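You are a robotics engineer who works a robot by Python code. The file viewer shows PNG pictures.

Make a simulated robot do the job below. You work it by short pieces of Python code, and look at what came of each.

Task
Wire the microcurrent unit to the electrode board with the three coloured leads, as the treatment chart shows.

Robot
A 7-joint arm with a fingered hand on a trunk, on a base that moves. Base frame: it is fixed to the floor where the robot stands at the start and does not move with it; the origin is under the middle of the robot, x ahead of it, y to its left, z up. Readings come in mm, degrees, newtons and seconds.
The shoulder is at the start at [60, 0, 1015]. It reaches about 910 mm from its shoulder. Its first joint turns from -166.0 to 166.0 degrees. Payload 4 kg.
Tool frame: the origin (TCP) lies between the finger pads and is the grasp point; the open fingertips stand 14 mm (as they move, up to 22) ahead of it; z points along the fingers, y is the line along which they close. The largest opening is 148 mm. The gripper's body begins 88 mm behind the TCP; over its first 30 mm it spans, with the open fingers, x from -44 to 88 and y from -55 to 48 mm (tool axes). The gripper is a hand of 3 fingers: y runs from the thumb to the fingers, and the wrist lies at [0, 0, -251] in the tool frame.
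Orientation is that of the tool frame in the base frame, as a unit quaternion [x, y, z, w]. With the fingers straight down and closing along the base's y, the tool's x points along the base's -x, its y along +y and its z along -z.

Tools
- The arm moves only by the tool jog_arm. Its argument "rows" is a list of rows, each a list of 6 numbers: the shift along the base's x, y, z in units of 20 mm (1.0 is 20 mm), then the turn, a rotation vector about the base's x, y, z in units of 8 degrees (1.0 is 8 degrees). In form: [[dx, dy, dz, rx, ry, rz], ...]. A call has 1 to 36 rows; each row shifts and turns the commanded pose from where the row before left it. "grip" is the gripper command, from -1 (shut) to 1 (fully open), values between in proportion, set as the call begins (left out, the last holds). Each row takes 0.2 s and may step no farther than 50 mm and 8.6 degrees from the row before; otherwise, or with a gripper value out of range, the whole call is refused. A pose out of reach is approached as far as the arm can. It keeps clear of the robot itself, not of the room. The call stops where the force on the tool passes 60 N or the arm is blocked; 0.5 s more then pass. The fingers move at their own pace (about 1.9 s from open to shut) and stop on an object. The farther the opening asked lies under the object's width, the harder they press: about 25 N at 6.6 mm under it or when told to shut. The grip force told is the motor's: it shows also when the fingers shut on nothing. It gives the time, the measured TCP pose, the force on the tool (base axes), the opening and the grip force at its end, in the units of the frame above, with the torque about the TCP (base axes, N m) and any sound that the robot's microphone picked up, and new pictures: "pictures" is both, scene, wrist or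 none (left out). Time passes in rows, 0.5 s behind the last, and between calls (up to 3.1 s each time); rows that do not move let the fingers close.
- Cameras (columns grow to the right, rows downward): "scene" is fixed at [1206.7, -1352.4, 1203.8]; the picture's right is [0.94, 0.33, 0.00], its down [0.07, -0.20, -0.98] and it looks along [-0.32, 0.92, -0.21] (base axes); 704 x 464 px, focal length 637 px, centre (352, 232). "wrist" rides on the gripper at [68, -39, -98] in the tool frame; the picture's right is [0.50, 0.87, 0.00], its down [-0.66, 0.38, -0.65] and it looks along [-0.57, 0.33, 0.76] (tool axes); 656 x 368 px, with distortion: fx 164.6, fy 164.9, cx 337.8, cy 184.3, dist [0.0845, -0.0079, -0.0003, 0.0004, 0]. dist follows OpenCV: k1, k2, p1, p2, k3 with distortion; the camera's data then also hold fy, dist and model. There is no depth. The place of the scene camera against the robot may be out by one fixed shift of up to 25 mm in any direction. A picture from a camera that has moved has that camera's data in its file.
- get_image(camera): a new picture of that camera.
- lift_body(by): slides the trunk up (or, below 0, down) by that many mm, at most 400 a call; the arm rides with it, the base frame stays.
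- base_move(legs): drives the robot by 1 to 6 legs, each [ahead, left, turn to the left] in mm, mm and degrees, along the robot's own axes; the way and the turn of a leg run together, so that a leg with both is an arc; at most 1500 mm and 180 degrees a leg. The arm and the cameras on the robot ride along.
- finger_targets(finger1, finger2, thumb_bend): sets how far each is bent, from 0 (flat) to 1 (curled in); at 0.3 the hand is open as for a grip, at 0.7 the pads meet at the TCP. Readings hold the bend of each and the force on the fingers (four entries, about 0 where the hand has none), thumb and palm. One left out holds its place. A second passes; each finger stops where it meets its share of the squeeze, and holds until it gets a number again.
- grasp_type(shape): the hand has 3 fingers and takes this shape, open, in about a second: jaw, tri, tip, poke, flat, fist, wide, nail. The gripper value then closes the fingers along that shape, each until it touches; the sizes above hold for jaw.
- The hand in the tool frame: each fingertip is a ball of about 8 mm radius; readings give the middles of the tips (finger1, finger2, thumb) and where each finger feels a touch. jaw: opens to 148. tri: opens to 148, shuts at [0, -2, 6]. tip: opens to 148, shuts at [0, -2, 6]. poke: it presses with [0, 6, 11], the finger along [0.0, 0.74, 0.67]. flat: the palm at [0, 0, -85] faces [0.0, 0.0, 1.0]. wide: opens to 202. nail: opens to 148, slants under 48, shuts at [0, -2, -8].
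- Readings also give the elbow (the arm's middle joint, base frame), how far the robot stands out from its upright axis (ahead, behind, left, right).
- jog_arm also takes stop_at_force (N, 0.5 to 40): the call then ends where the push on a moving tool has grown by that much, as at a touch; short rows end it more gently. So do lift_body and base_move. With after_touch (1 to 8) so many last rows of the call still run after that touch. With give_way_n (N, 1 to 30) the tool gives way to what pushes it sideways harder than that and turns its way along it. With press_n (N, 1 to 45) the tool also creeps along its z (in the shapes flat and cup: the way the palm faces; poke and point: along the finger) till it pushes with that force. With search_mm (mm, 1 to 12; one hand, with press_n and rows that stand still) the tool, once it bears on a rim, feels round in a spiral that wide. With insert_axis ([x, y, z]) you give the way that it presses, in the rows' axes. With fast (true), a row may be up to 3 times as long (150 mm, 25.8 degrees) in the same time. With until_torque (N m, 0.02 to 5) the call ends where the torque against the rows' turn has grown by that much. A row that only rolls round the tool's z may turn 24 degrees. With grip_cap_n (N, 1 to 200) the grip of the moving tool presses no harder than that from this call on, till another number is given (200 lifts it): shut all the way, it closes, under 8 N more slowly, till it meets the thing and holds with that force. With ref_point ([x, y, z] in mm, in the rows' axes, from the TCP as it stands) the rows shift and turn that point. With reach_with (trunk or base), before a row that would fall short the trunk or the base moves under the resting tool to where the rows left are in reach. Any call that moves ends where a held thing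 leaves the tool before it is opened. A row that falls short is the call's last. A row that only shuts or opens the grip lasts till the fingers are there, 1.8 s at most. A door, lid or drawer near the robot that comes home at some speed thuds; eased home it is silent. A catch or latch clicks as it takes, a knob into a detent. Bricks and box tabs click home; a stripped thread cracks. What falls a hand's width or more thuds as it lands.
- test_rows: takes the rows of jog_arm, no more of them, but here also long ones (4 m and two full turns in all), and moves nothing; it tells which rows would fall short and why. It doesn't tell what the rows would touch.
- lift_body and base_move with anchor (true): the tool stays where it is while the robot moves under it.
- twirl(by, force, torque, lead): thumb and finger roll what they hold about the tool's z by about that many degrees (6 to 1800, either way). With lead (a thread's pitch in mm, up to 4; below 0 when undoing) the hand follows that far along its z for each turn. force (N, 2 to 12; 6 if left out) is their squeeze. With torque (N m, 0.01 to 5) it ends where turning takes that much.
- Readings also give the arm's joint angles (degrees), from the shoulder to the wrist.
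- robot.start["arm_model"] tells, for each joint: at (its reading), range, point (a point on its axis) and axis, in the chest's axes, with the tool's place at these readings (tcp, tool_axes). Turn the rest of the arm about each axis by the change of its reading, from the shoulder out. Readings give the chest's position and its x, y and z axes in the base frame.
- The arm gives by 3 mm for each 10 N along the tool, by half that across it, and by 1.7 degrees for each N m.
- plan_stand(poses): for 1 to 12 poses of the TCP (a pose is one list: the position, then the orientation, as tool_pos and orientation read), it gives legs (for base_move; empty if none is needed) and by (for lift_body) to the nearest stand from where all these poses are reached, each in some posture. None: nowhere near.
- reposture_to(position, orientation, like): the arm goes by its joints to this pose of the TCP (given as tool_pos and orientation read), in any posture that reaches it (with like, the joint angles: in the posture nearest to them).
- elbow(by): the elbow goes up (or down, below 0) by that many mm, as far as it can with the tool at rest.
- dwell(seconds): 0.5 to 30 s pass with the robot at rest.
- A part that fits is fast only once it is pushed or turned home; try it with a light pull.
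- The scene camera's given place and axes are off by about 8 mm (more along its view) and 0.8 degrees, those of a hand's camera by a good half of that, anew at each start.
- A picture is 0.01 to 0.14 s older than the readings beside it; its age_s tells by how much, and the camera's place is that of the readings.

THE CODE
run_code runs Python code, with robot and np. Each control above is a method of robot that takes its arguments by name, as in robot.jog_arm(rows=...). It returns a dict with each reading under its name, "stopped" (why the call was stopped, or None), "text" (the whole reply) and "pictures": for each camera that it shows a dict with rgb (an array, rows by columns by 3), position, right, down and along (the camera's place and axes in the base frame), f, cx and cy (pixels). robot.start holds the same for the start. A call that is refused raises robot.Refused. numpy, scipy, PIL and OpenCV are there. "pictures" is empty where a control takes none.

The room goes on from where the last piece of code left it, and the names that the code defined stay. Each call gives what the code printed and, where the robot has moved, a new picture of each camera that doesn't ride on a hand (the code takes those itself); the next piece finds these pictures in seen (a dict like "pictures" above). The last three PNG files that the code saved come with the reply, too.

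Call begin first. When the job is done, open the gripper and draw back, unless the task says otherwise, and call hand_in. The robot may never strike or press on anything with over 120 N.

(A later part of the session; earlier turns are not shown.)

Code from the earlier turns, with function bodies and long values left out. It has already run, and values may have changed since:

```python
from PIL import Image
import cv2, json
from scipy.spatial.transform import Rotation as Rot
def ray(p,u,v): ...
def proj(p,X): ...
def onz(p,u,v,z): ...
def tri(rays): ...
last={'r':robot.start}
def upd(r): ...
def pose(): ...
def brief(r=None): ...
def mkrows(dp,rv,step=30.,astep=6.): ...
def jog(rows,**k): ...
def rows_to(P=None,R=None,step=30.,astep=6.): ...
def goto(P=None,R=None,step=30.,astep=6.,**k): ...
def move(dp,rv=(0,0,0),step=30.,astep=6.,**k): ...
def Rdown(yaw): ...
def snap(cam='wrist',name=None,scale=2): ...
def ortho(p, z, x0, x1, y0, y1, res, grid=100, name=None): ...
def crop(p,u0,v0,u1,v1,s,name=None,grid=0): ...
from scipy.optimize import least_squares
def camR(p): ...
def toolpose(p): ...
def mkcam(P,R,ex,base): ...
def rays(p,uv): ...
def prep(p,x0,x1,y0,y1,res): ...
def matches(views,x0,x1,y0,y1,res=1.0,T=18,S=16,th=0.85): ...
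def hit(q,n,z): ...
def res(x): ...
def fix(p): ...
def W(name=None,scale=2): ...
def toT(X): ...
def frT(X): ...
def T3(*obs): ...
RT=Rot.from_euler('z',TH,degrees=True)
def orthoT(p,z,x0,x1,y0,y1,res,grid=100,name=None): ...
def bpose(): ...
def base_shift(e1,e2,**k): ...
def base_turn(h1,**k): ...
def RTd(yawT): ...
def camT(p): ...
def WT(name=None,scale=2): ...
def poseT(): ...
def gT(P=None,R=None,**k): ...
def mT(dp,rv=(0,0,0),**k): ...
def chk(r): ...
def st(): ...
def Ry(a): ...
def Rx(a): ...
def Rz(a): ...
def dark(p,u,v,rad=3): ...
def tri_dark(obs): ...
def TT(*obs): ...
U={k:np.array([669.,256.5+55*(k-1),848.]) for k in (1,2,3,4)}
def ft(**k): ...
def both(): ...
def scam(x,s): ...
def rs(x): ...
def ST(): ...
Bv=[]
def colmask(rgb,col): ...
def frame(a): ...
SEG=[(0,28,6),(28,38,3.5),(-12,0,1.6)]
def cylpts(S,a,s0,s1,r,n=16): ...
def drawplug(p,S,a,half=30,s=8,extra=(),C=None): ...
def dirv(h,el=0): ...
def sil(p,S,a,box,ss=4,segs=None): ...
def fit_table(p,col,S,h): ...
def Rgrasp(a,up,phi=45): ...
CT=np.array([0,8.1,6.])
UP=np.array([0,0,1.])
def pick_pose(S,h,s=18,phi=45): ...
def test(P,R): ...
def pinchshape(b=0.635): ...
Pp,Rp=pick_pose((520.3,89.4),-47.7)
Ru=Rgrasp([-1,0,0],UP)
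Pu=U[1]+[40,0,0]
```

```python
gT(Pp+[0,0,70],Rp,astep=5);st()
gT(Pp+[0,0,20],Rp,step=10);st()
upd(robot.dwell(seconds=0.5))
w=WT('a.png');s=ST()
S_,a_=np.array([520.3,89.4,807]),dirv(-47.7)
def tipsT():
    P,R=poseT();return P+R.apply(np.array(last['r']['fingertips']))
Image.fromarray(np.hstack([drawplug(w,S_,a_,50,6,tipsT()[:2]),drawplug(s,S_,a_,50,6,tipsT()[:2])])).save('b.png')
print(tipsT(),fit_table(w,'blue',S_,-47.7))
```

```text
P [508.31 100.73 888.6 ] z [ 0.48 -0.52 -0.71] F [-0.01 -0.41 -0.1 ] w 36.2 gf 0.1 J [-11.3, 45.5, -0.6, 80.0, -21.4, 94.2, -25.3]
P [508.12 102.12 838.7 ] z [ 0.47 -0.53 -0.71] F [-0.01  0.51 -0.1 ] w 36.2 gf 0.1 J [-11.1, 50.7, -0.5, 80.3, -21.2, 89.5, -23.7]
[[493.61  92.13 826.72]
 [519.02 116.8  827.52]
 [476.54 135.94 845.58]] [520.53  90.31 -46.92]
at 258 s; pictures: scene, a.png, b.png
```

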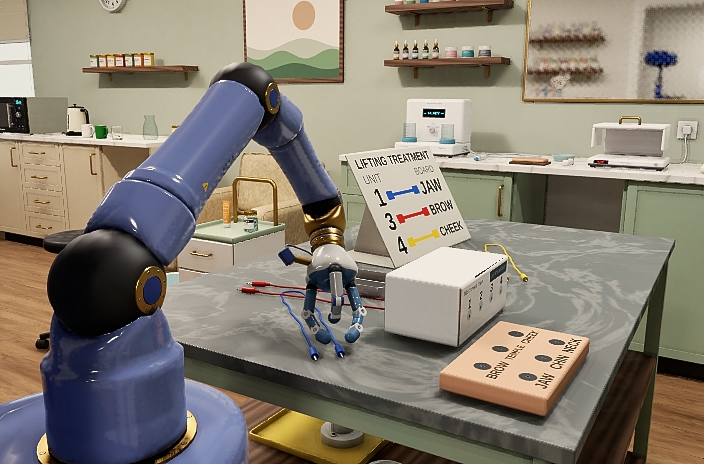

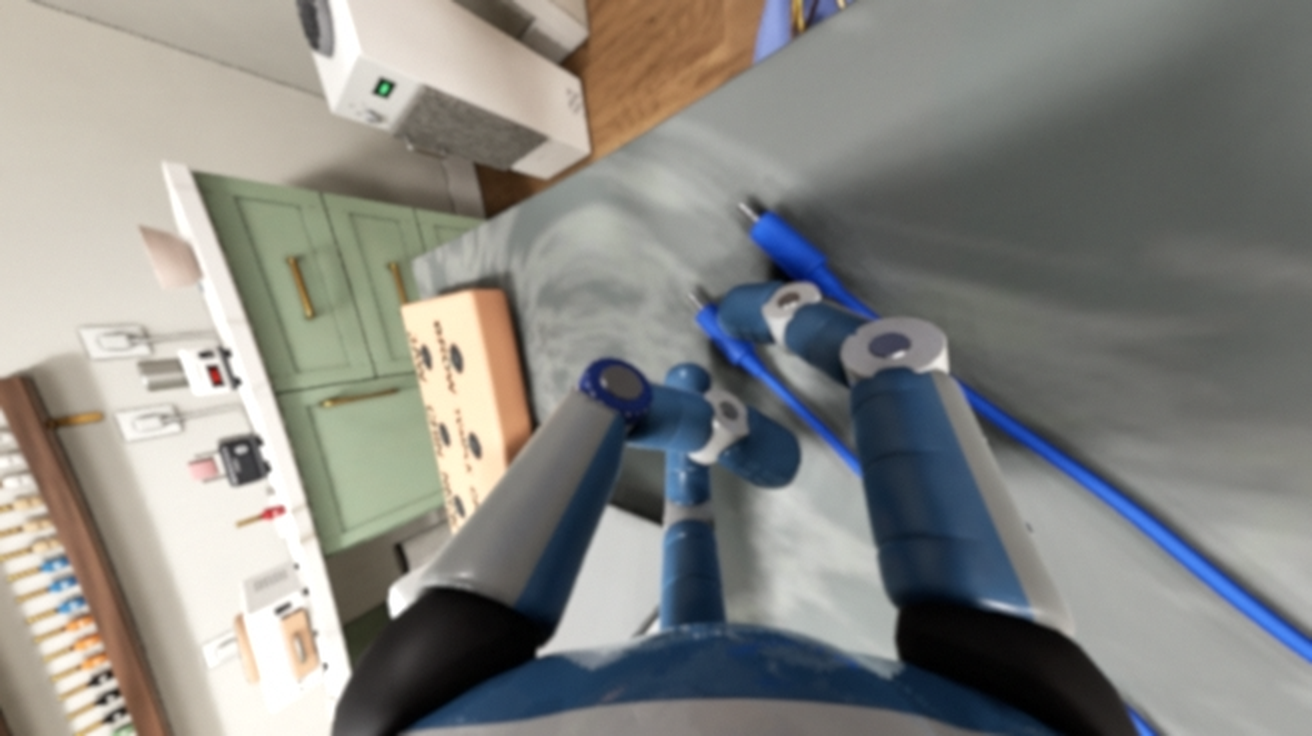

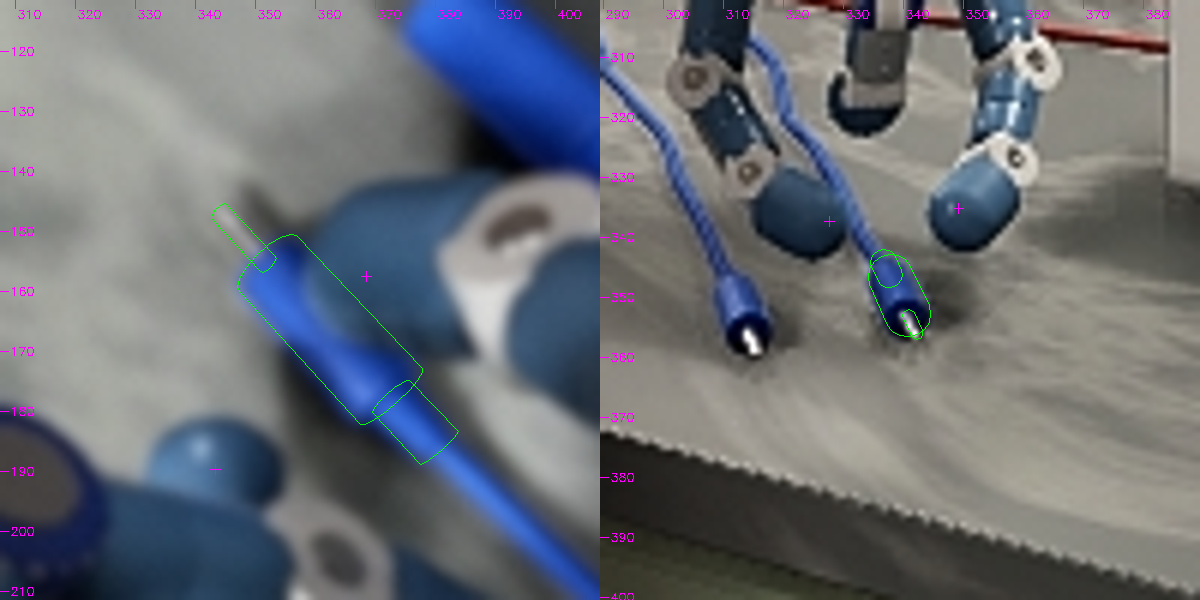

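```python
def view(S,a,name='b.png',hw=45,hs=30,extra=(),C=None):
    w=WT();s=ST()
    Image.fromarray(np.hstack([drawplug(w,S,a,hw,720//(2*hw),extra,C),drawplug(s,S,a,hs,720//(2*hs),extra,C)])).save(name);return w,s
r=mT([0,0,-30],step=1.5,stop_at_force=1.5);st();print(tipsT())
r=upd(robot.dwell(seconds=0.5));st()
view(S_,a_,'a.png',extra=tipsT()[:2])
r=ft(finger1=0.70,finger2=0.70);r=upd(robot.dwell(seconds=1));st();print(tipsT(),r['finger forces'],r['fingertips'])
view(S_,a_,'b.png',extra=tipsT()[:2]);
```

```text
! stopped in row 15: the force on the tool changed by as much as was asked; the commanded pose now lies on the row's line, as far along as the tool got
P [509.43 105.57 821.7 ] z [ 0.48 -0.52 -0.71] F [ 0.71 -0.46  1.4 ] w 35.3 gf 0.1 J [-11.1, 52.8, -0.6, 79.7, -21.3, 87.9, -23.2]
   > touch: [[13.9, 15.6, 15.6], [-14.7, 13.7, 15.3], -]
   > stopped in row 15: the force on the tool changed by as much as was asked; the commanded pose now lies on the row's line, as far along as the tool got
[[493.9   95.67 809.38]
 [520.24 120.22 810.32]
 [477.75 139.37 828.38]]
P [509.31 105.65 821.5 ] z [ 0.48 -0.52 -0.71] F [-0.14  0.05  1.07] w 37.0 gf 0.1 J [-11.1, 52.8, -0.6, 79.7, -21.3, 87.9, -23.2]
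   > touch: [[15.6, 13.2, 15.8], [-14.3, 12.7, 16.3], -]
{'finger1': 0.7, 'finger2': 0.7} -> [0.69, 0.68, 1.0] [[8.6, 2.4, 8.0], [-8.7, 3.2, 6.7], [-0.1, 28.8, -39.9]] [9.3, 9.0, 0.0, 0.0, 0.0, 0.0] 39.4 9.1 None
P [507.3  103.58 822.1 ] z [ 0.48 -0.52 -0.71] F [ 0.16 -0.06  4.25] w 39.8 gf 9.1 J [-11.2, 52.8, -0.5, 79.7, -21.2, 88.1, -23.1]
   > touch: [[5.4, 6.0, 14.2], [-4.0, 6.9, 13.9], -]
[[503.61  94.84 814.78]
 [515.43 108.13 813.59]
 [474.61 139.53 829.91]] [9.6, 9.6, 0.0, 0.1, 0.1, 0.0] [[8.6, 2.4, 8.0], [-9.1, 4.5, 7.5], [-0.1, 28.8, -39.9]]
at 264 s; pictures: scene, a.png, b.png
```

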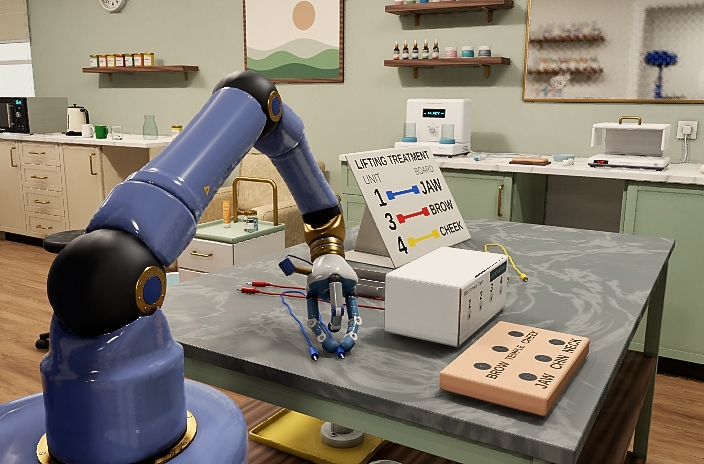

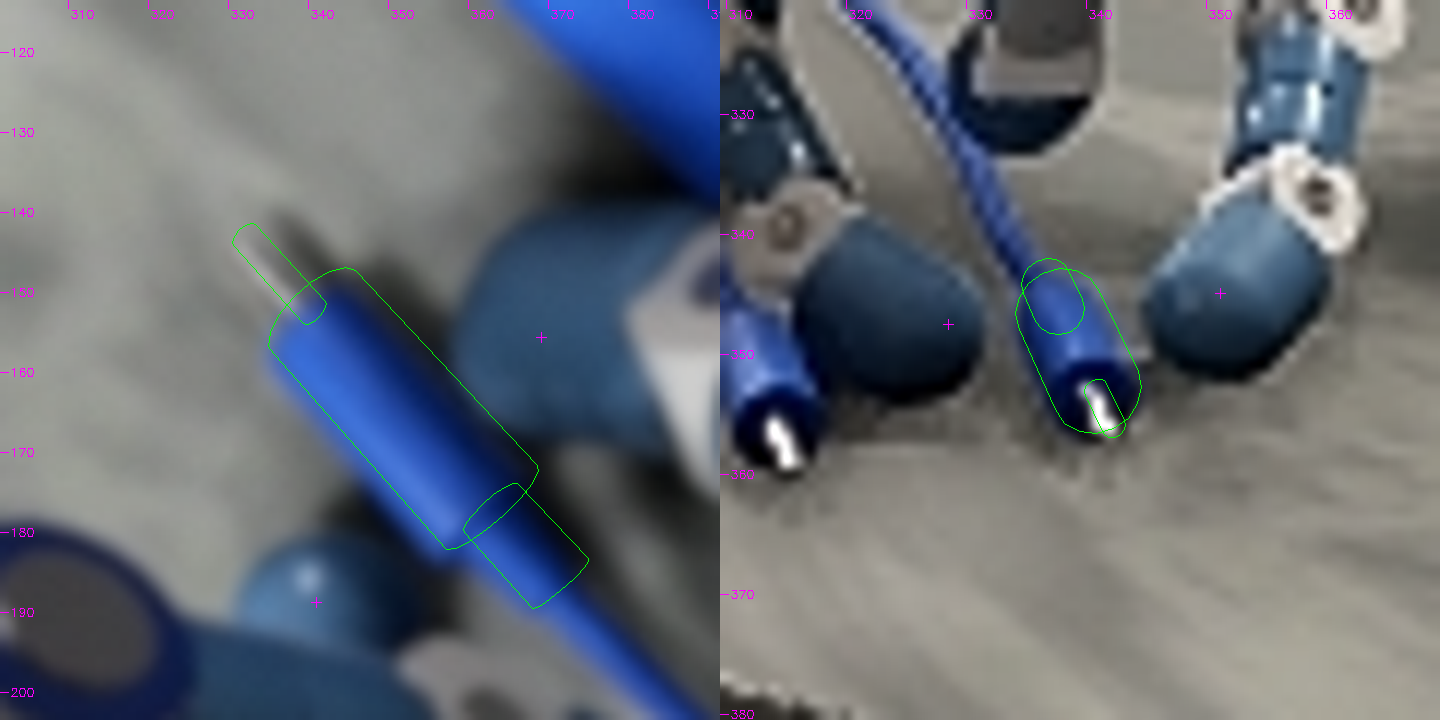

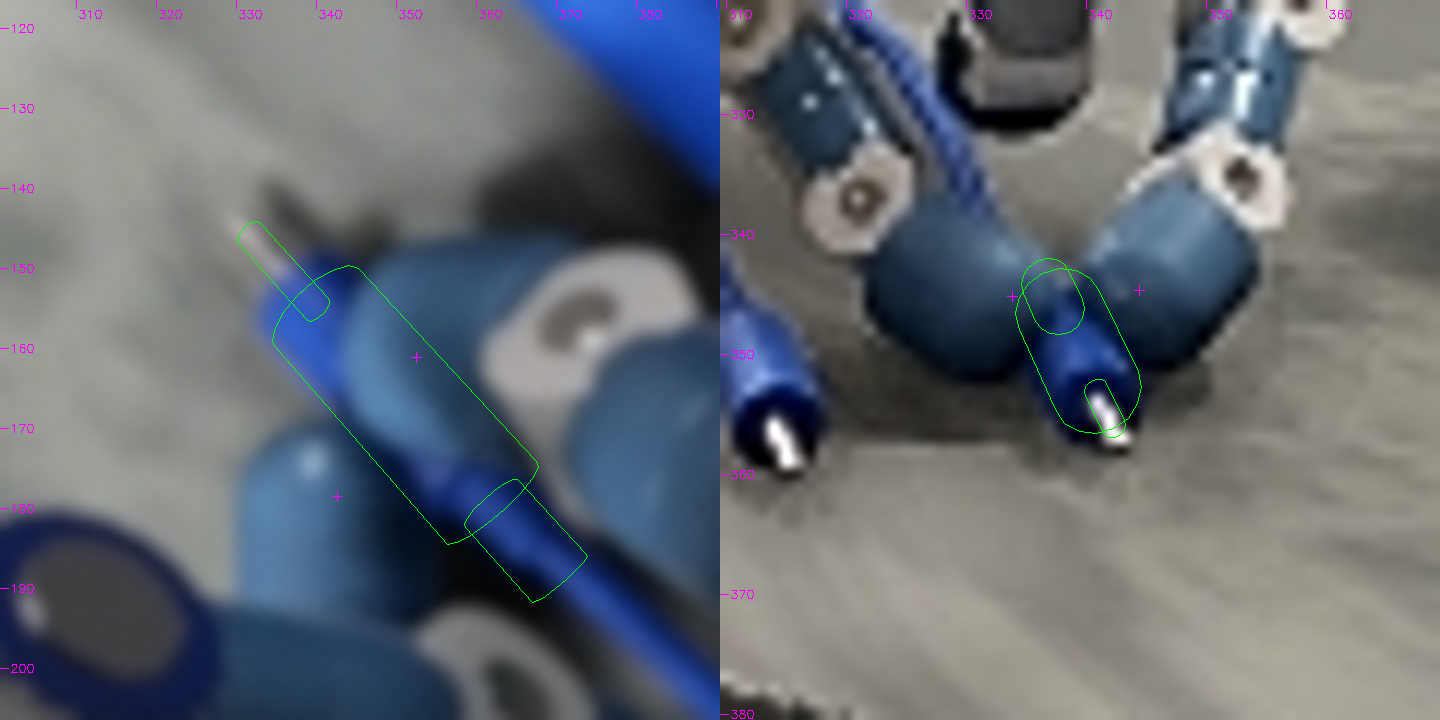

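```python
P0,R0=poseT()
St,at=R0.inv().apply(S_-P0),R0.inv().apply(a_)
def held():
    P,R=poseT();return P+R.apply(St),R.apply(at)
mT([0,0,25],step=4);r=upd(robot.dwell(seconds=1));st();print(r['finger forces'],r['fingertips'])
view(*held(),'b.png',extra=tipsT()[:2]);
```

```text
P [508.32 101.65 845.8 ] z [ 0.47 -0.52 -0.71] F [-0.29  0.27 -0.11] w 38.9 gf 8.9 J [-11.1, 50.0, -0.6, 80.2, -21.2, 90.1, -24.0]
   > touch: [[4.8, 9.1, 15.4], [-4.9, 9.7, 14.9], -]
[8.9, 9.0, 0.0, 0.0, 0.0, 0.1] [[8.2, 4.0, 8.5], [-9.5, 6.9, 7.4], [-0.1, 28.8, -39.9]]
at 267 s; pictures: scene, b.png
```

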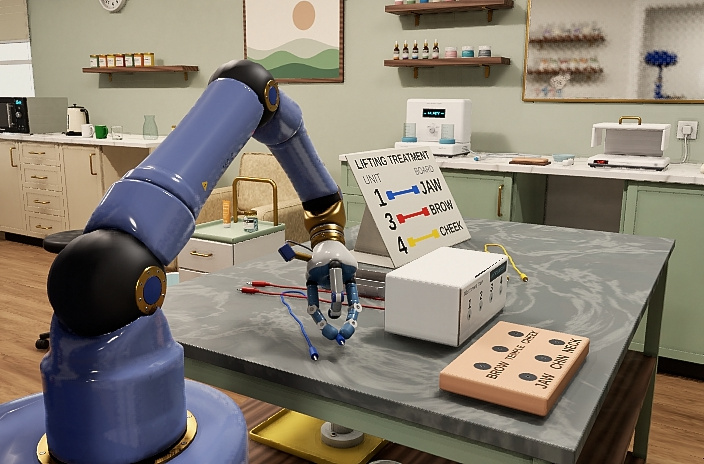

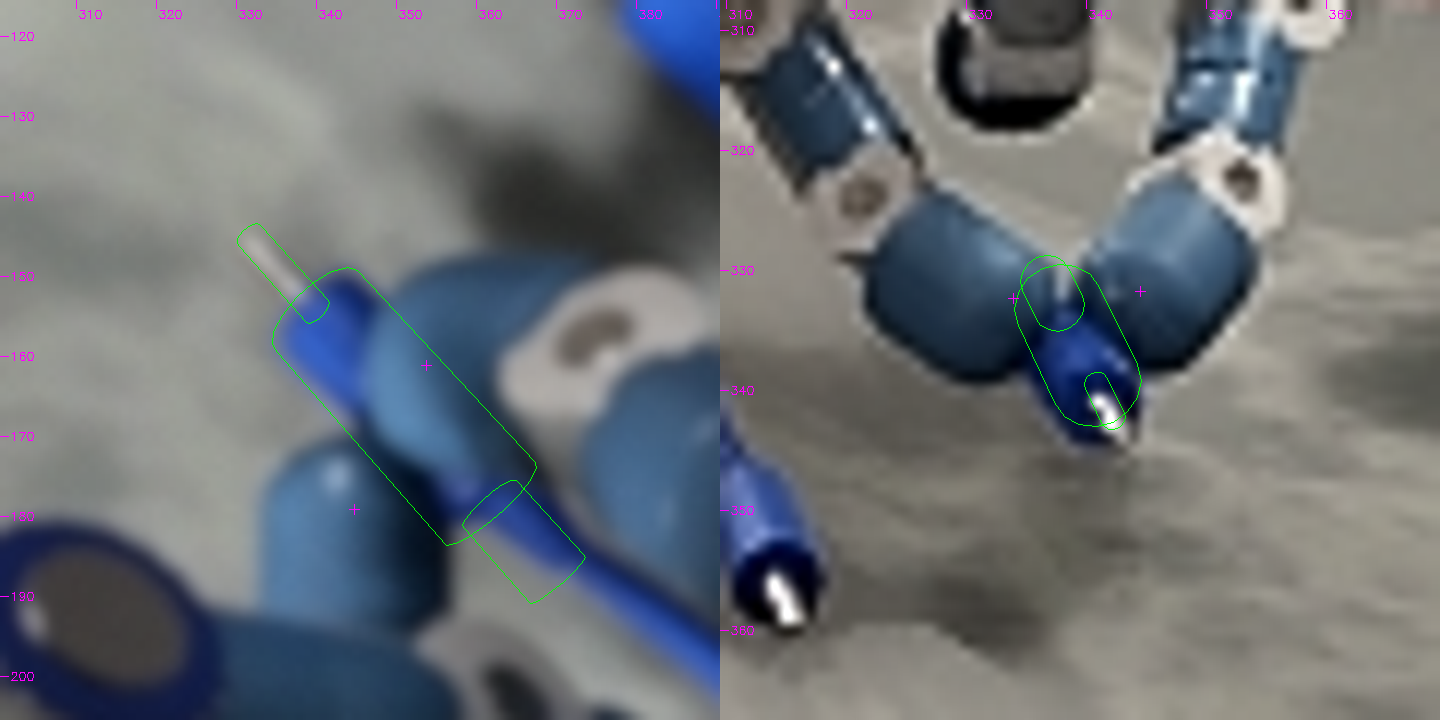

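```python
def pose_for(S,a,up):
    # tool pose that puts the held plug's shoulder at S, its axis along a, thumb side toward up
    a=np.array(a,float)/np.linalg.norm(a);up=np.array(up,float);up=up-a*(a@up);up/=np.linalg.norm(up)
    ut=np.array([0,-1.,0]);ut=ut-at*(at@ut);ut/=np.linalg.norm(ut)
    R=Rot.from_matrix(np.stack([a,up,np.cross(a,up)],1)@np.stack([at,ut,np.cross(at,ut)],0))
    return np.array(S,float)-R.apply(St),R
DOWN=np.array([0,0,-1.])
mT([20,-10,35],step=10)
P,R=pose_for([590,70,860],DOWN,dirv(-70));test(P,R)
gT(P,R,step=10,astep=4);st()
P,R=pose_for([610,70,830],DOWN,dirv(-130));gT(P,R,step=10,astep=4)
r=upd(robot.dwell(seconds=1));st();print(r['finger forces'],r['fingertips'])
w,s=view(*held(),'b.png',extra=tipsT()[:2]);Image.fromarray(w['rgb']).resize((1312,736),Image.LANCZOS).save('a.png')
```

```text
every row is in reach
fingertips at the last pose, as now bent (base frame): [[949.0, -490.0, 877.0], [966.0, -486.0, 878.0], [960.0, -506.0, 927.0]]
   ! stopped in row 17: the held thing left the tool; the commanded pose is now the measured one
P [571.89  69.06 878.9 ] z [-0.06  0.27 -0.96] F [ 0.44 -0.62 -0.3 ] w 37.8 gf 0.1 J [21.0, 8.6, 4.2, 131.3, 16.2, 26.8, -57.5]
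   > stopped in row 17: the held thing left the tool; the commanded pose is now the measured one
   ! out of reach, approached as far as the arm can: row 11 (row 11: joint 4 at its end (1 is at the shoulder); short by 2.0 mm and 3.0 degrees)
P [587.91  65.82 864.  ] z [ 0.18  0.5  -0.85] F [0.18 0.24 0.13] w 37.2 gf 0.1 J [-4.8, 6.2, -16.9, 146.5, 30.8, -4.7, -35.3]
[0.0, 0.0, 0.0, 0.0, 0.0, 0.1] [[8.3, 3.9, 6.2], [-6.6, 3.9, 6.0], [-0.2, 28.2, -38.9]]
at 276 s; pictures: scene, b.png, a.png
```

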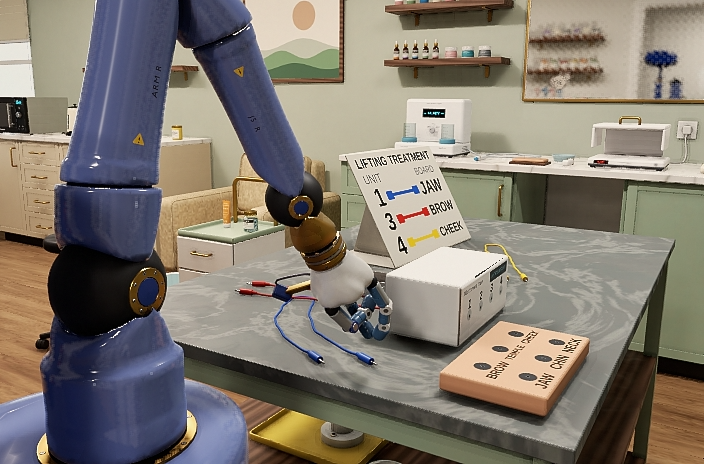

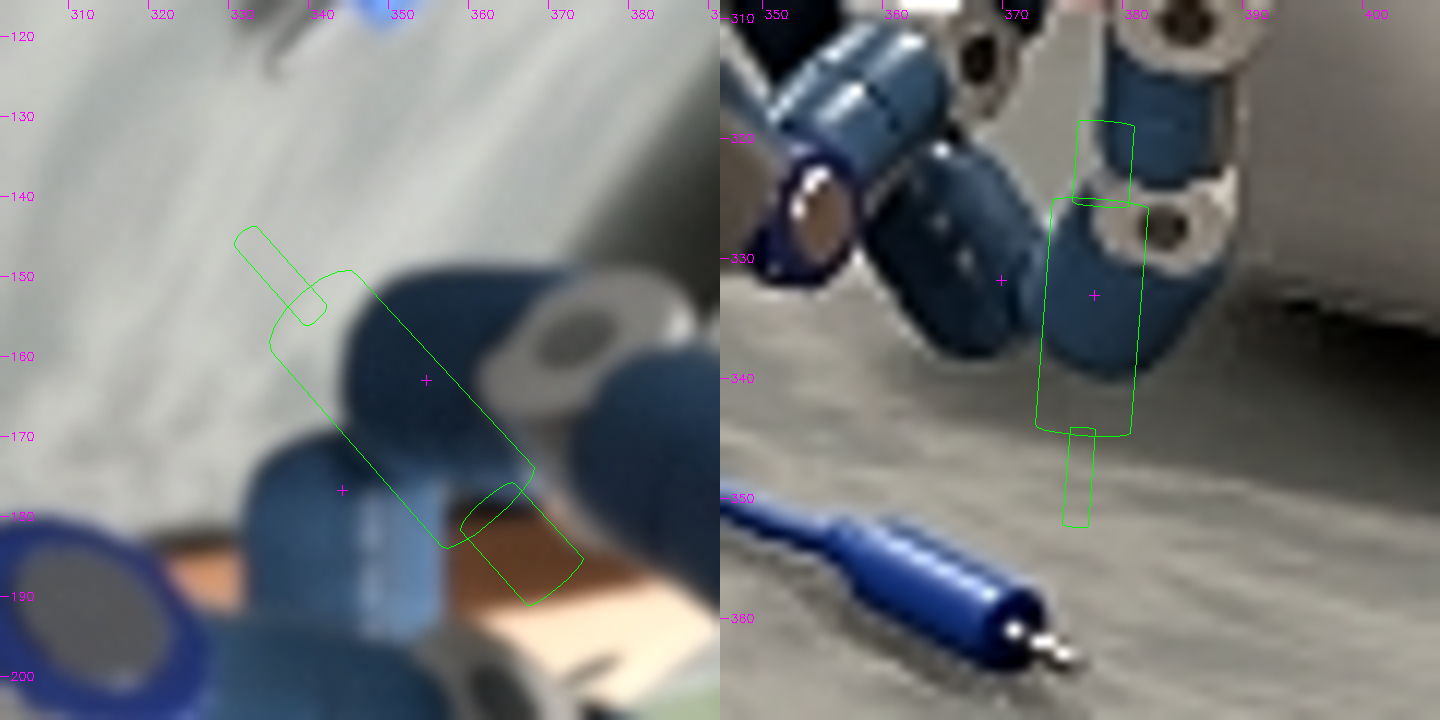

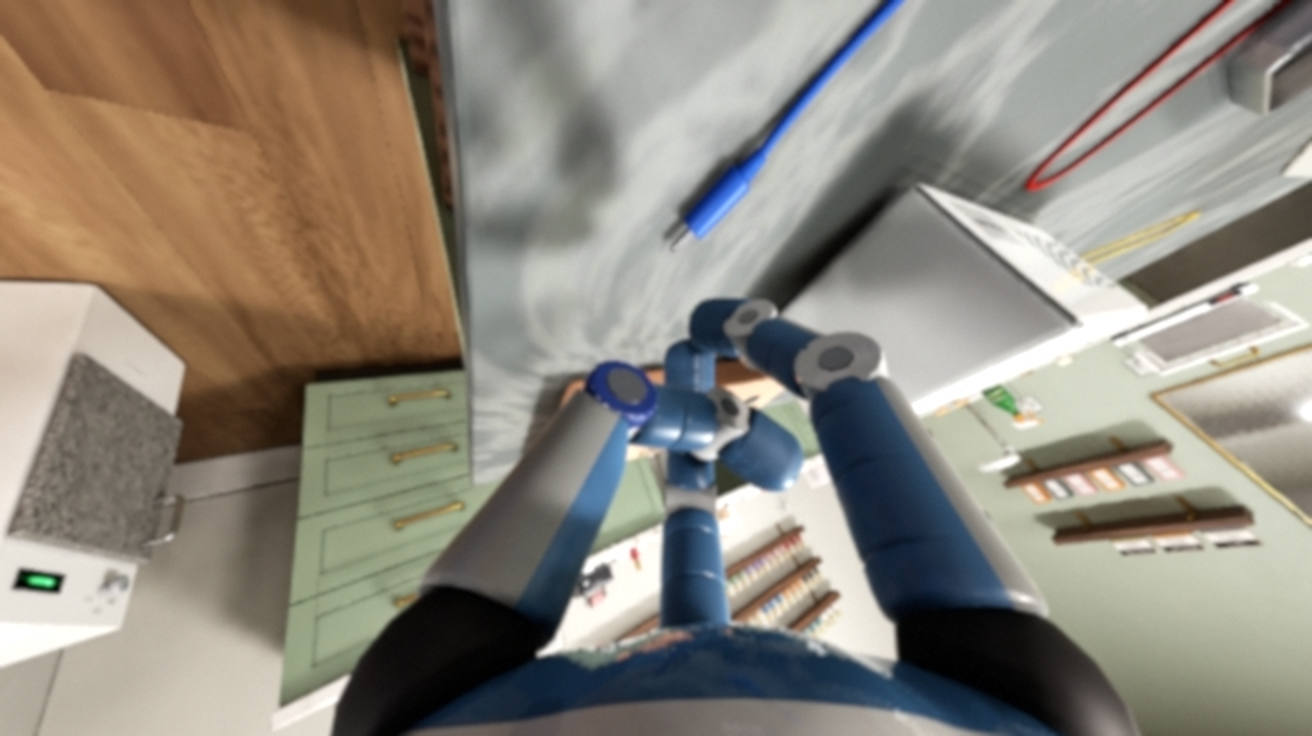

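```python
def must(r):
    if r['stopped'] or 'out of reach' in r['text']: raise RuntimeError(r['stopped'] or 'reach')
    return r
gT([570,90,930],Rdown(-120));st()
upd(robot.grasp_type(shape='wide'))
Bv=[]
for P,y in [([550,70,855],-95),([545,75,855],-60)]:
    must(gT(P,Rdown(y)));upd(robot.dwell(seconds=0.5));Bv.append(WT())
st()
Image.fromarray(np.hstack([ortho(p,807,430,650,-10,210,0.33,20) for p in Bv])).save('a.png')
```

```text
P [569.25  88.23 929.2 ] z [ 0.  0. -1.] F [ 0.31 -0.04 -0.3 ] w 37.0 gf 0.1 J [-8.4, 15.0, -22.4, 110.6, 7.0, 55.6, -76.7]
P [542.4   75.06 854.5 ] z [ 0.  0. -1.] F [0.39 0.25 0.09] w 201.6 gf 0.1 J [0.8, 18.9, -7.4, 119.3, 3.5, 41.8, -130.4]
at 284 s; pictures: scene, a.png
```

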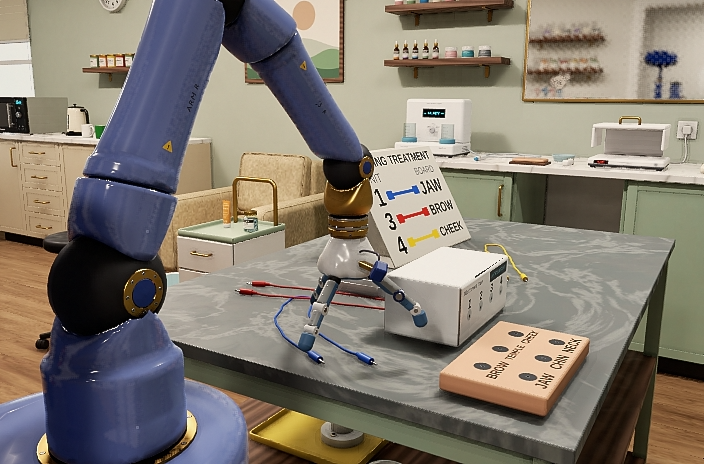

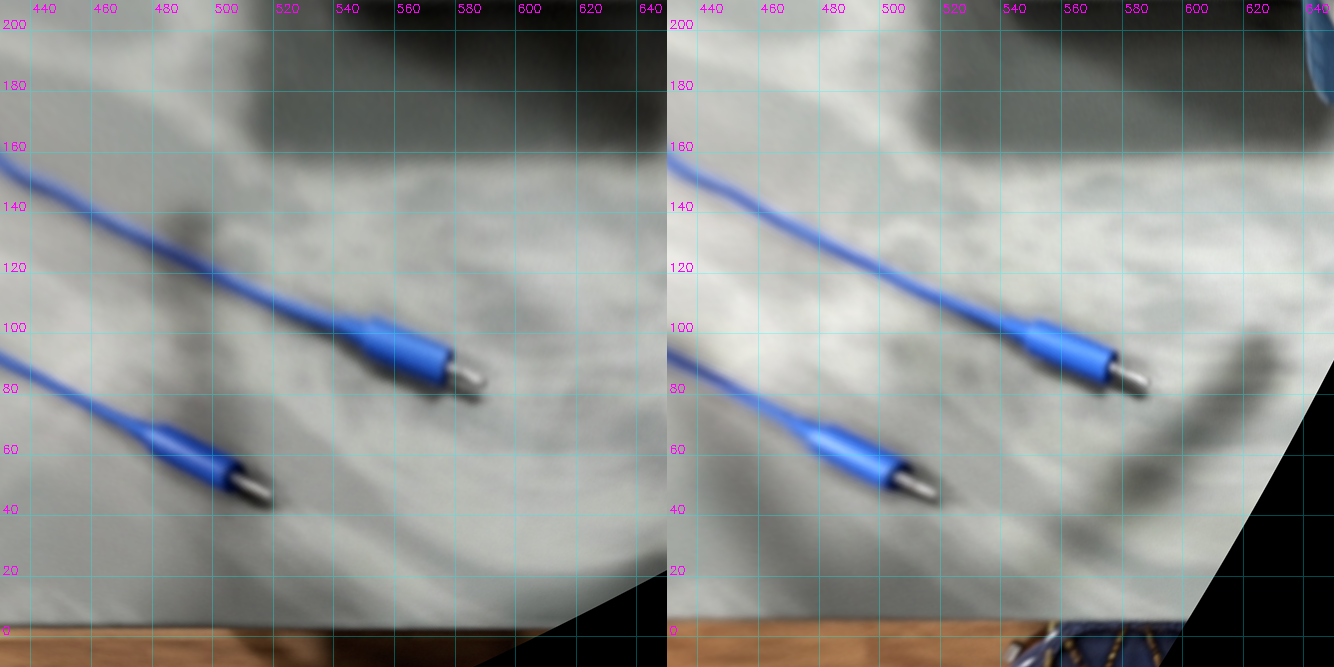

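```python
fs=np.array([fit_table(p,'blue',(576,89),-23) for p in Bv]);print(fs);x=fs.mean(0)
S_,a_=np.array([x[0],x[1],807]),dirv(x[2])
mT([0,0,40]);pinchshape(0.64)
Pp,Rp=pick_pose(x[:2],x[2],s=17,phi=50)
must(gT(Pp+[0,0,70],Rp,astep=5));must(gT(Pp+[0,0,14],Rp,step=10));upd(robot.dwell(seconds=0.5));st()
w,s=view(S_,a_,'a.png',extra=tipsT()[:2]);print(fit_table(w,'blue',S_,x[2]))
t=tipsT()[:2]-S_;print('tips along/lateral',t@a_,t@np.cross(UP,a_),t[:,2])
```

```text
[[576.35  88.75 -21.43]
 [575.12  88.86 -22.18]]
{'finger1': 0.64, 'finger2': 0.64} -> [0.64, 0.63, 0.99] [[16.9, 9.8, 5.6], [-16.8, 10.2, 5.4], [0.5, 28.0, -37.7]] [0.1, 0.1, 0.0, 0.0, 0.1, 0.0] 35.9 0.0 None
P [564.21  95.54 833.8 ] z [ 0.59 -0.24 -0.77] F [0.1  0.3  0.02] w 36.0 gf 0.1 J [-26.5, 40.8, -22.3, 102.3, -22.6, 61.7, -46.6]
[575.69  89.8  -21.6 ]
tips along/lateral [-15.92 -15.17] [-14.04  19.36] [16.78 16.8 ]
at 298 s; pictures: scene, a.png
```

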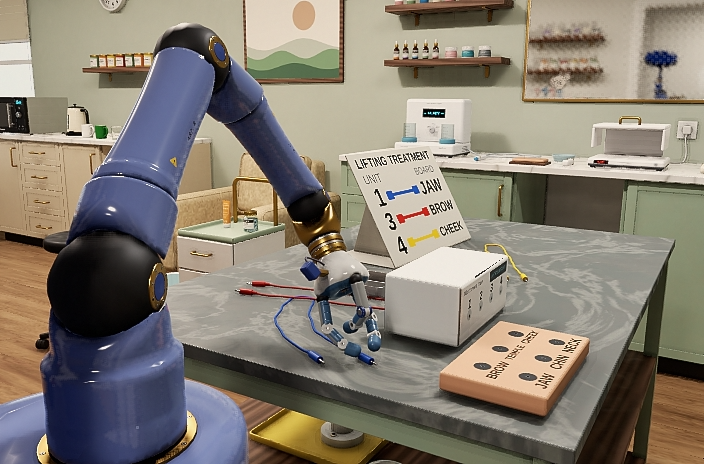

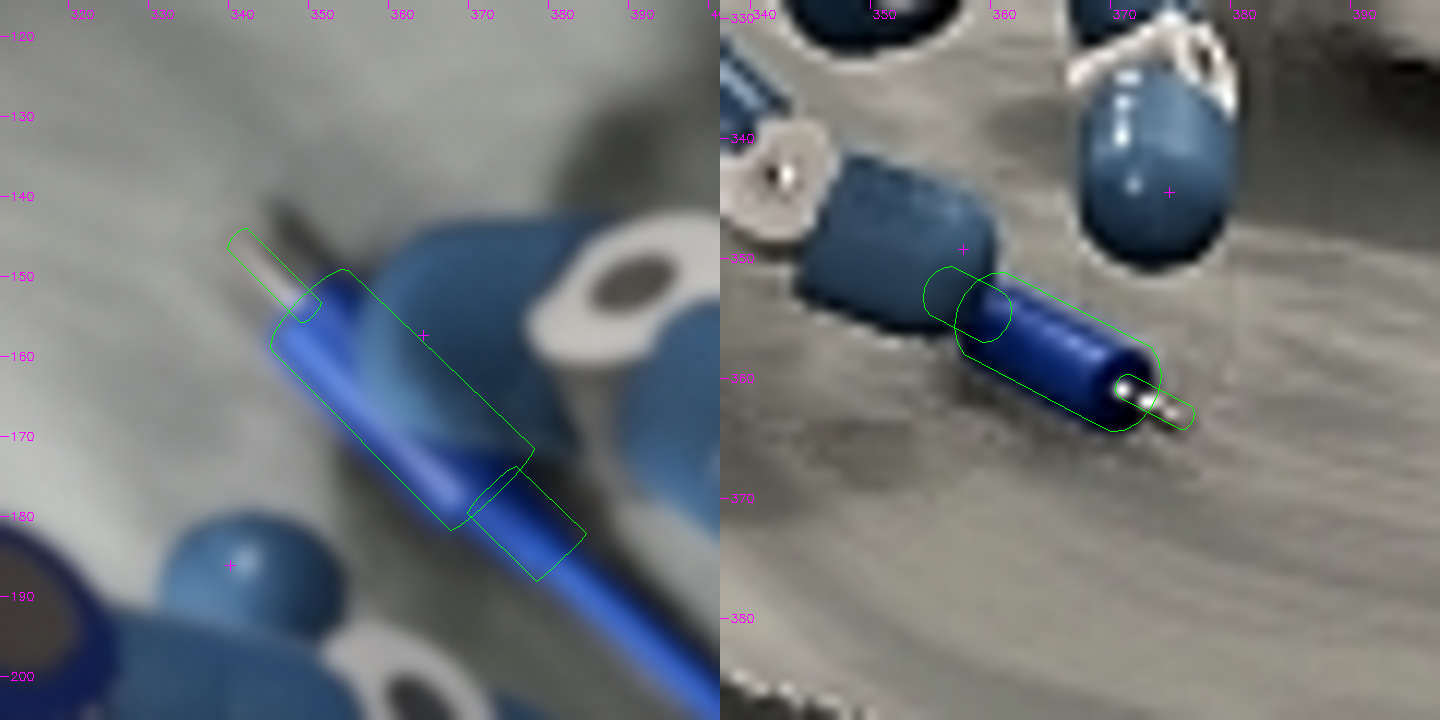

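```python
def centre_on(col,S,h,s=17):
    w=WT();x=fit_table(w,col,S,h);a=dirv(x[2]);C=w['P']+w['R'].apply(CT)
    d=np.array([x[0],x[1],0])-a*s-C;d[2]=0;print('fit',x,'corr',d);return x,d
x,d=centre_on('blue',S_,x[2]);mT(d)
S_,a_=np.array([x[0],x[1],807]),dirv(x[2])
def rep(tag=''):
    r=last['r'];tc=[l for l in r['text'].split('\n') if l.startswith('touch')]
    print(tag,'P',poseT()[0],'F',RT.inv().apply(r.get('mean force',r['contact_force'])),'tips',r['fingertips'][:2],'tipz',tipsT()[:2,2],'ff',r['finger forces'][:3],tc)
def dw(t=0.5): return upd(robot.dwell(seconds=t))
def fq(**k): return upd(robot.finger_targets(**k))
r=mT([0,0,-22],step=1.0,stop_at_force=3);dw();rep('touch')
mT([0,0,-1.5]);dw();rep('press')
for b in (0.655,0.67,0.69,0.72):
    fq(finger1=b,finger2=b);dw();rep(b)
view(S_,a_,'a.png',extra=tipsT()[:2]);
```

```text
fit [575.71  89.79 -21.58] corr [-0.7 -0.7  0. ]
   ! stopped in row 18: the force on the tool changed by as much as was asked; the commanded pose now lies on the row's line, as far along as the tool got
touch P [563.    95.49 819.6 ] F [ 1.65 -0.85  5.67] tips [[15.8, 11.6, 5.6], [-14.9, 10.7, 5.7]] tipz [807.88 808.36] ff [2.3, 3.5, 0.1] ['touch: [[13.3, 14.4, 14.6], [-11.8, 14.0, 14.7], -]']
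press P [564.02  95.5  818.4 ] F [0.07 0.1  1.88] tips [[16.9, 7.5, 6.3], [-17.9, 7.9, 6.2]] tipz [808.8  808.54] ff [2.4, 2.3, 0.1] ['touch: [[12.8, 11.1, 14.7], [-15.5, 11.2, 14.8], -]']
0.655 P [562.91  94.45 818.1 ] F [ 0.34 -0.33  3.66] tips [[11.6, 8.7, 4.5], [-14.7, 9.8, 4.5]] tipz [809.1  808.34] ff [2.5, 3.1, 0.1] ['touch: [[8.1, 12.0, 14.0], [-10.7, 12.4, 13.7], -]']
0.67 P [561.52  96.2  818.6 ] F [-0.27  0.68  4.15] tips [[14.0, 7.0, 6.4], [-10.0, 6.7, 5.8]] tipz [809.21 809.86] ff [0.8, 2.5, 0.0] ['touch: [[8.3, 8.0, 7.9], [-4.8, 8.2, 10.7], -]']
0.69 P [561.25  96.03 818.6 ] F [-0.41  1.24  3.36] tips [[15.8, 4.9, 8.2], [-6.4, 5.0, 6.5]] tipz [809.16 810.4 ] ff [5.3, 3.6, 0.0] ['touch: [[9.4, 5.7, 11.1], [-2.5, 5.8, 7.9], -]']
0.72 P [563.31  94.02 818.6 ] F [-0.08 -0.34  0.03] tips [[5.5, 3.0, 3.8], [-14.9, 3.3, 4.8]] tipz [813.77 812.77] ff [8.9, 9.0, 0.0] ['touch: [[0.5, 4.1, 6.4], [-10.4, 4.1, 7.0], -]']
at 311 s; pictures: scene, a.png
```

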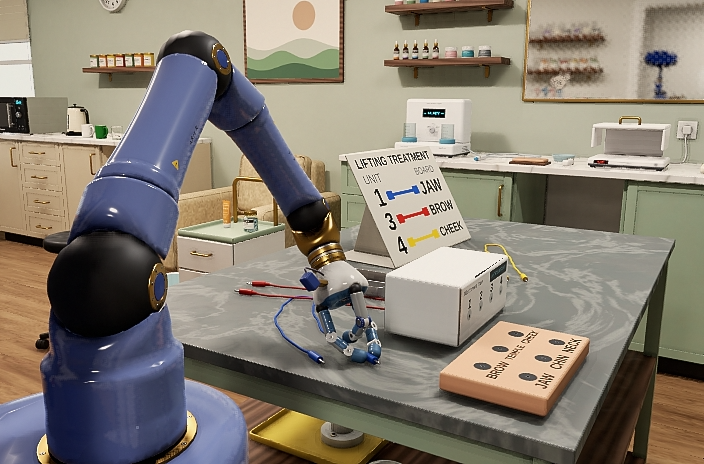

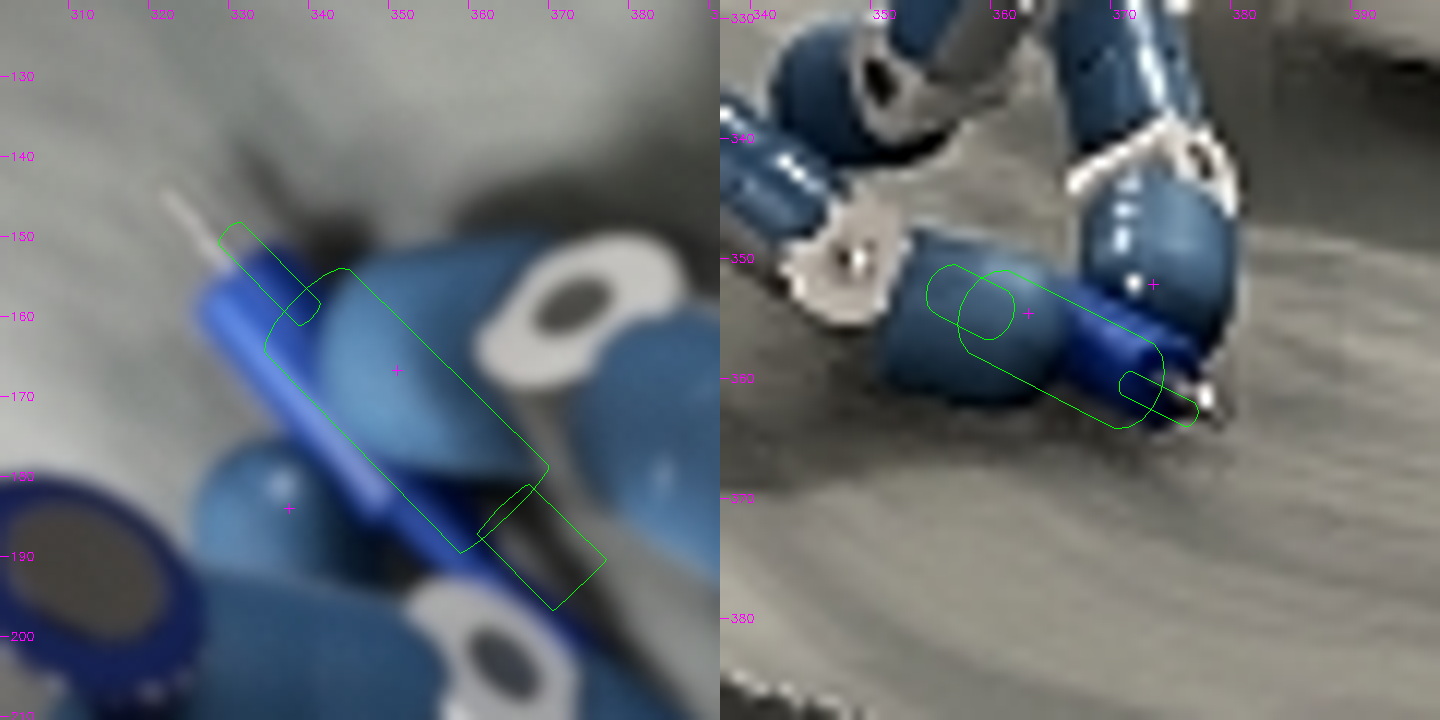

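```python
must(mT([0,0,15],step=3));dw(1);rep('lift');wa_=WT()
dw(10);rep('10s');wb_=WT()
dw(15);rep('25s');wc_=WT();sc_=ST()
Image.fromarray(np.hstack([crop(p,305,130,385,210,6,None,10) for p in (wa_,wb_,wc_)])).save('a.png')
crop(sc_,345,325,395,370,20,'b.png',5);
```

```text
lift P [561.22  94.7  830.9 ] F [-0.06  0.17 -0.34] tips [[5.5, 3.0, 3.8], [-14.6, 2.2, 6.3]] tipz [826.07 824.62] ff [8.6, 9.1, 0.1] ['touch: [[0.9, 3.9, 5.3], [-9.9, 3.4, 7.2], -]']
10s P [561.22  94.7  830.9 ] F [ 0.01  0.07 -0.14] tips [[5.5, 3.0, 3.8], [-14.6, 2.2, 6.3]] tipz [826.07 824.62] ff [8.7, 9.0, 0.1] ['touch: [[1.0, 4.0, 6.1], [-10.1, 2.9, 7.0], -]']
25s P [561.22  94.7  830.9 ] F [-0.14  0.01 -0.07] tips [[5.5, 3.0, 3.8], [-14.6, 2.2, 6.3]] tipz [826.07 824.62] ff [8.8, 9.1, 0.1] ['touch: [[0.9, 3.5, 6.1], [-10.1, 3.6, 6.5], -]']
at 339 s; pictures: scene, a.png, b.png
```

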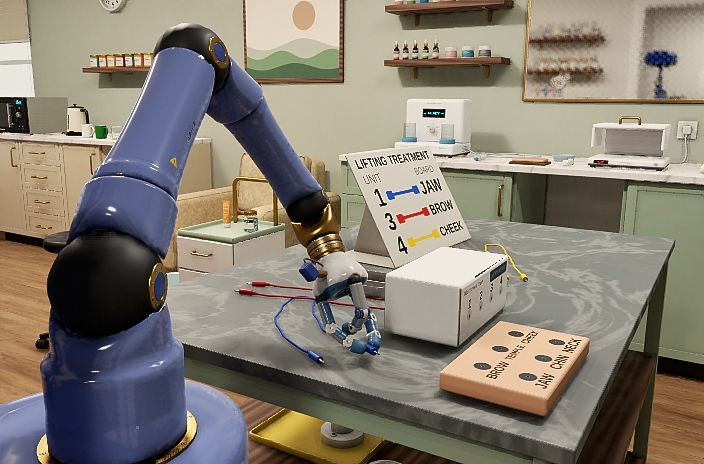

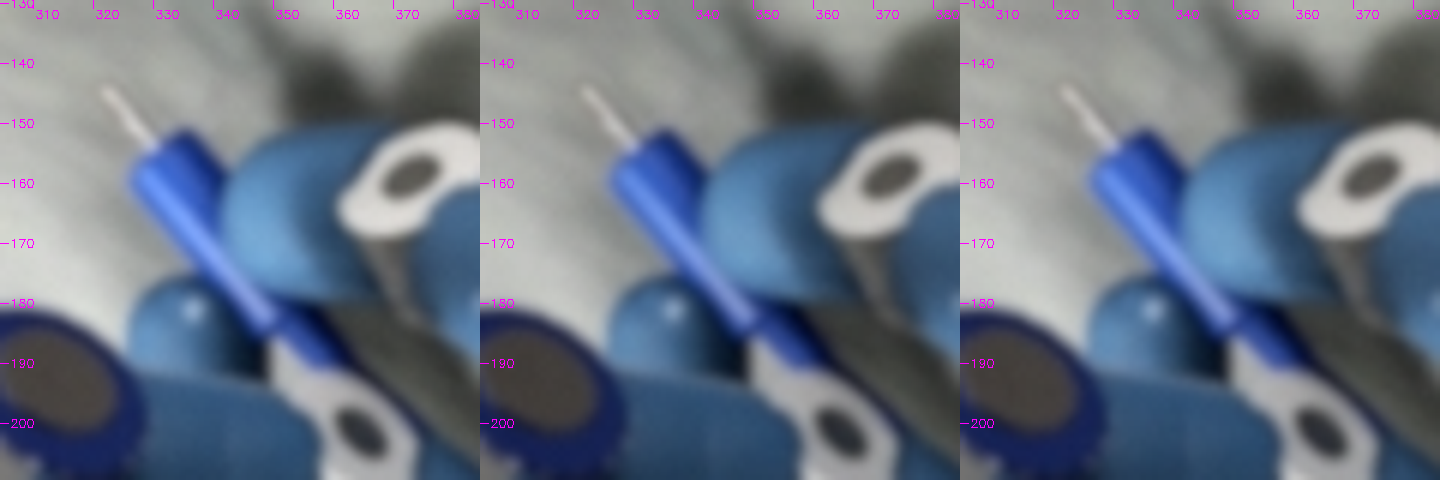

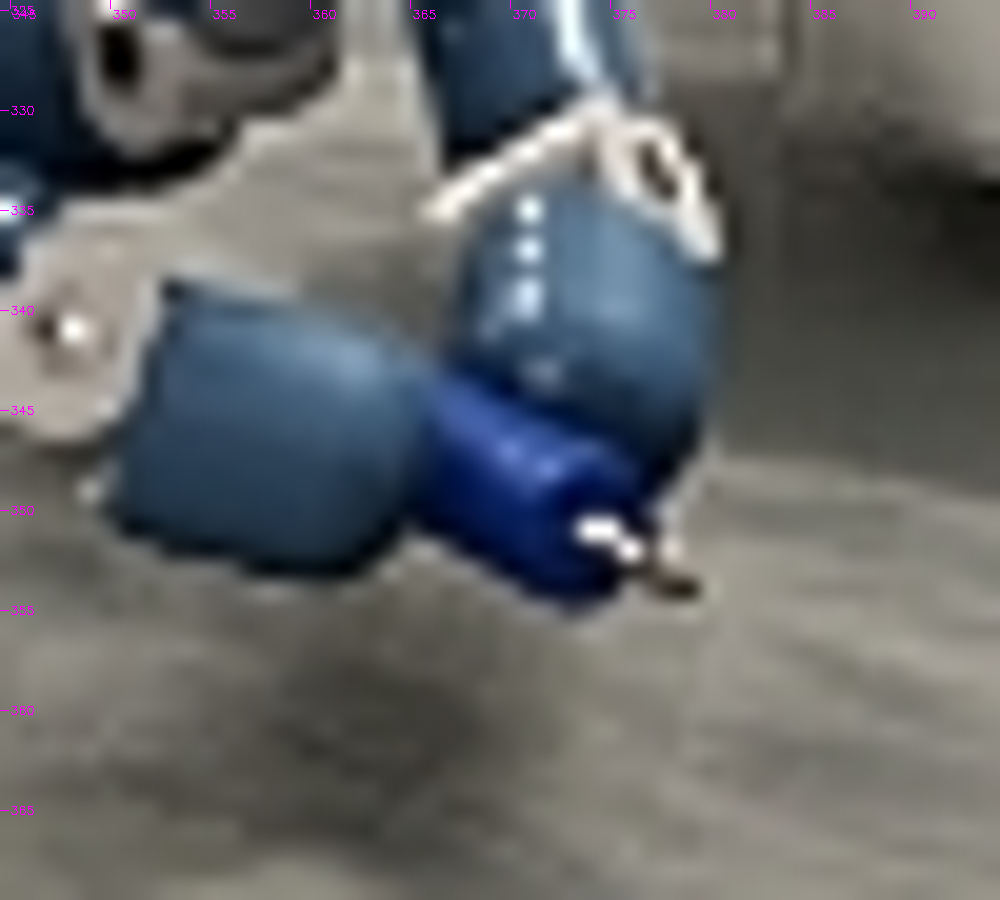

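```python
PIN=13.5;SEG[2]=(-PIN,0,1.6)
def touches():
    l=[l for l in last['r']['text'].split('\n') if l.startswith('touch')]
    return eval(l[0][6:].replace('-]','None]').replace(' -,',' None,').replace('[-,','[None,')) if l else None
def fit_hand(obs,phi=50,tm=None,pr=8.):
    # obs: (cam, wristcam_for_pose, s, u, v)
    def ax(x): return Rot.from_euler('xz',[x[3],0],degrees=True).apply([np.sin(np.radians(x[4])),0,np.cos(np.radians(x[4]))])
    keys=list({id(o[0]):o[0] for o in obs if 'dist' not in o[0]})
    def f(x):
        a=ax(x);o=[]
        for c,w,s,u,v in obs:
            X=w['P']+w['R'].apply(x[:3]-a*s)
            if 'dist' not in c: k=keys.index(id(c));X=X+x[5+3*k:8+3*k]
            o+=list((proj(c,X)-[u,v])/(0.7 if 'dist' in c else 0.4))
        if tm is not None: o+=list(np.cross(tm-x[:3],a)/np.array(1.0))
        return np.r_[o,(x[3]-phi)/pr,x[4]/pr,x[5:]/0.8]
    s=least_squares(f,np.r_[0,-5,18,phi,0,np.zeros(3*len(keys))]);sd=np.sqrt(np.diag(np.linalg.inv(s.jac.T@s.jac)))
    print('S',s.x[:3],'phi,yaw',s.x[3:5],'sd',sd[:5],'rms',np.sqrt(np.mean(s.fun**2)).round(2),'shift',s.x[5:]);return s.x[:3],ax(s.x)
def tmid(): t=touches();return np.mean([t[0],t[1]],0)
St,at=fit_hand([(wc_,wc_,-PIN,322.3,144.5),(wc_,wc_,0,331,155.5),(wc_,wc_,28,351,180),(sc_,wc_,-PIN,379.2,354),(sc_,wc_,0,373.7,350.9)],tm=tmid())
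print((St-tmid())@at)
P,R=pose_for([605,85,845],dirv(-22,-45),dirv(-22,45));must(gT(P,R,step=8,astep=3));rep()
P,R=pose_for([650,85,835],DOWN,dirv(-22));must(gT(P,R,step=8,astep=3));dw();rep();st()
w,s=view(*held(),'b.png')
```

```text
S [ -2.08 -10.88  19.97] phi,yaw [45.19  2.38] sd [0.44 0.36 0.61 1.7  1.34] rms 1.01 shift [-1.17 -0.13  1.05]
19.958071142549556
 P [593.29  86.69 867.3 ] F [-0.28  0.35  0.6 ] tips [[1.7, 6.8, 2.6], [-14.5, -0.2, 5.2]] tipz [864.61 862.97] ff [8.0, 8.6, 0.0] ['touch: [[-1.2, 6.9, 10.9], [-11.0, 2.7, 11.9], -]']
 P [656.4   78.84 855.9 ] F [0.57 0.27 0.35] tips [[1.7, 6.8, 2.6], [-14.5, -0.1, 5.3]] tipz [858.84 852.76] ff [8.3, 8.6, 0.1] ['touch: [[-1.5, 6.1, 11.7], [-11.3, 1.8, 13.3], -]']
P [656.4   78.84 855.9 ] z [-0.63  0.32 -0.7 ] F [0.57 0.27 0.35] w 31.7 gf 8.1 J [48.8, 35.2, 2.9, 108.4, 46.6, 63.9, -144.5]
   > touch: [[-1.5, 6.1, 11.7], [-11.3, 1.8, 13.3], -]
at 346 s; pictures: scene, b.png
```

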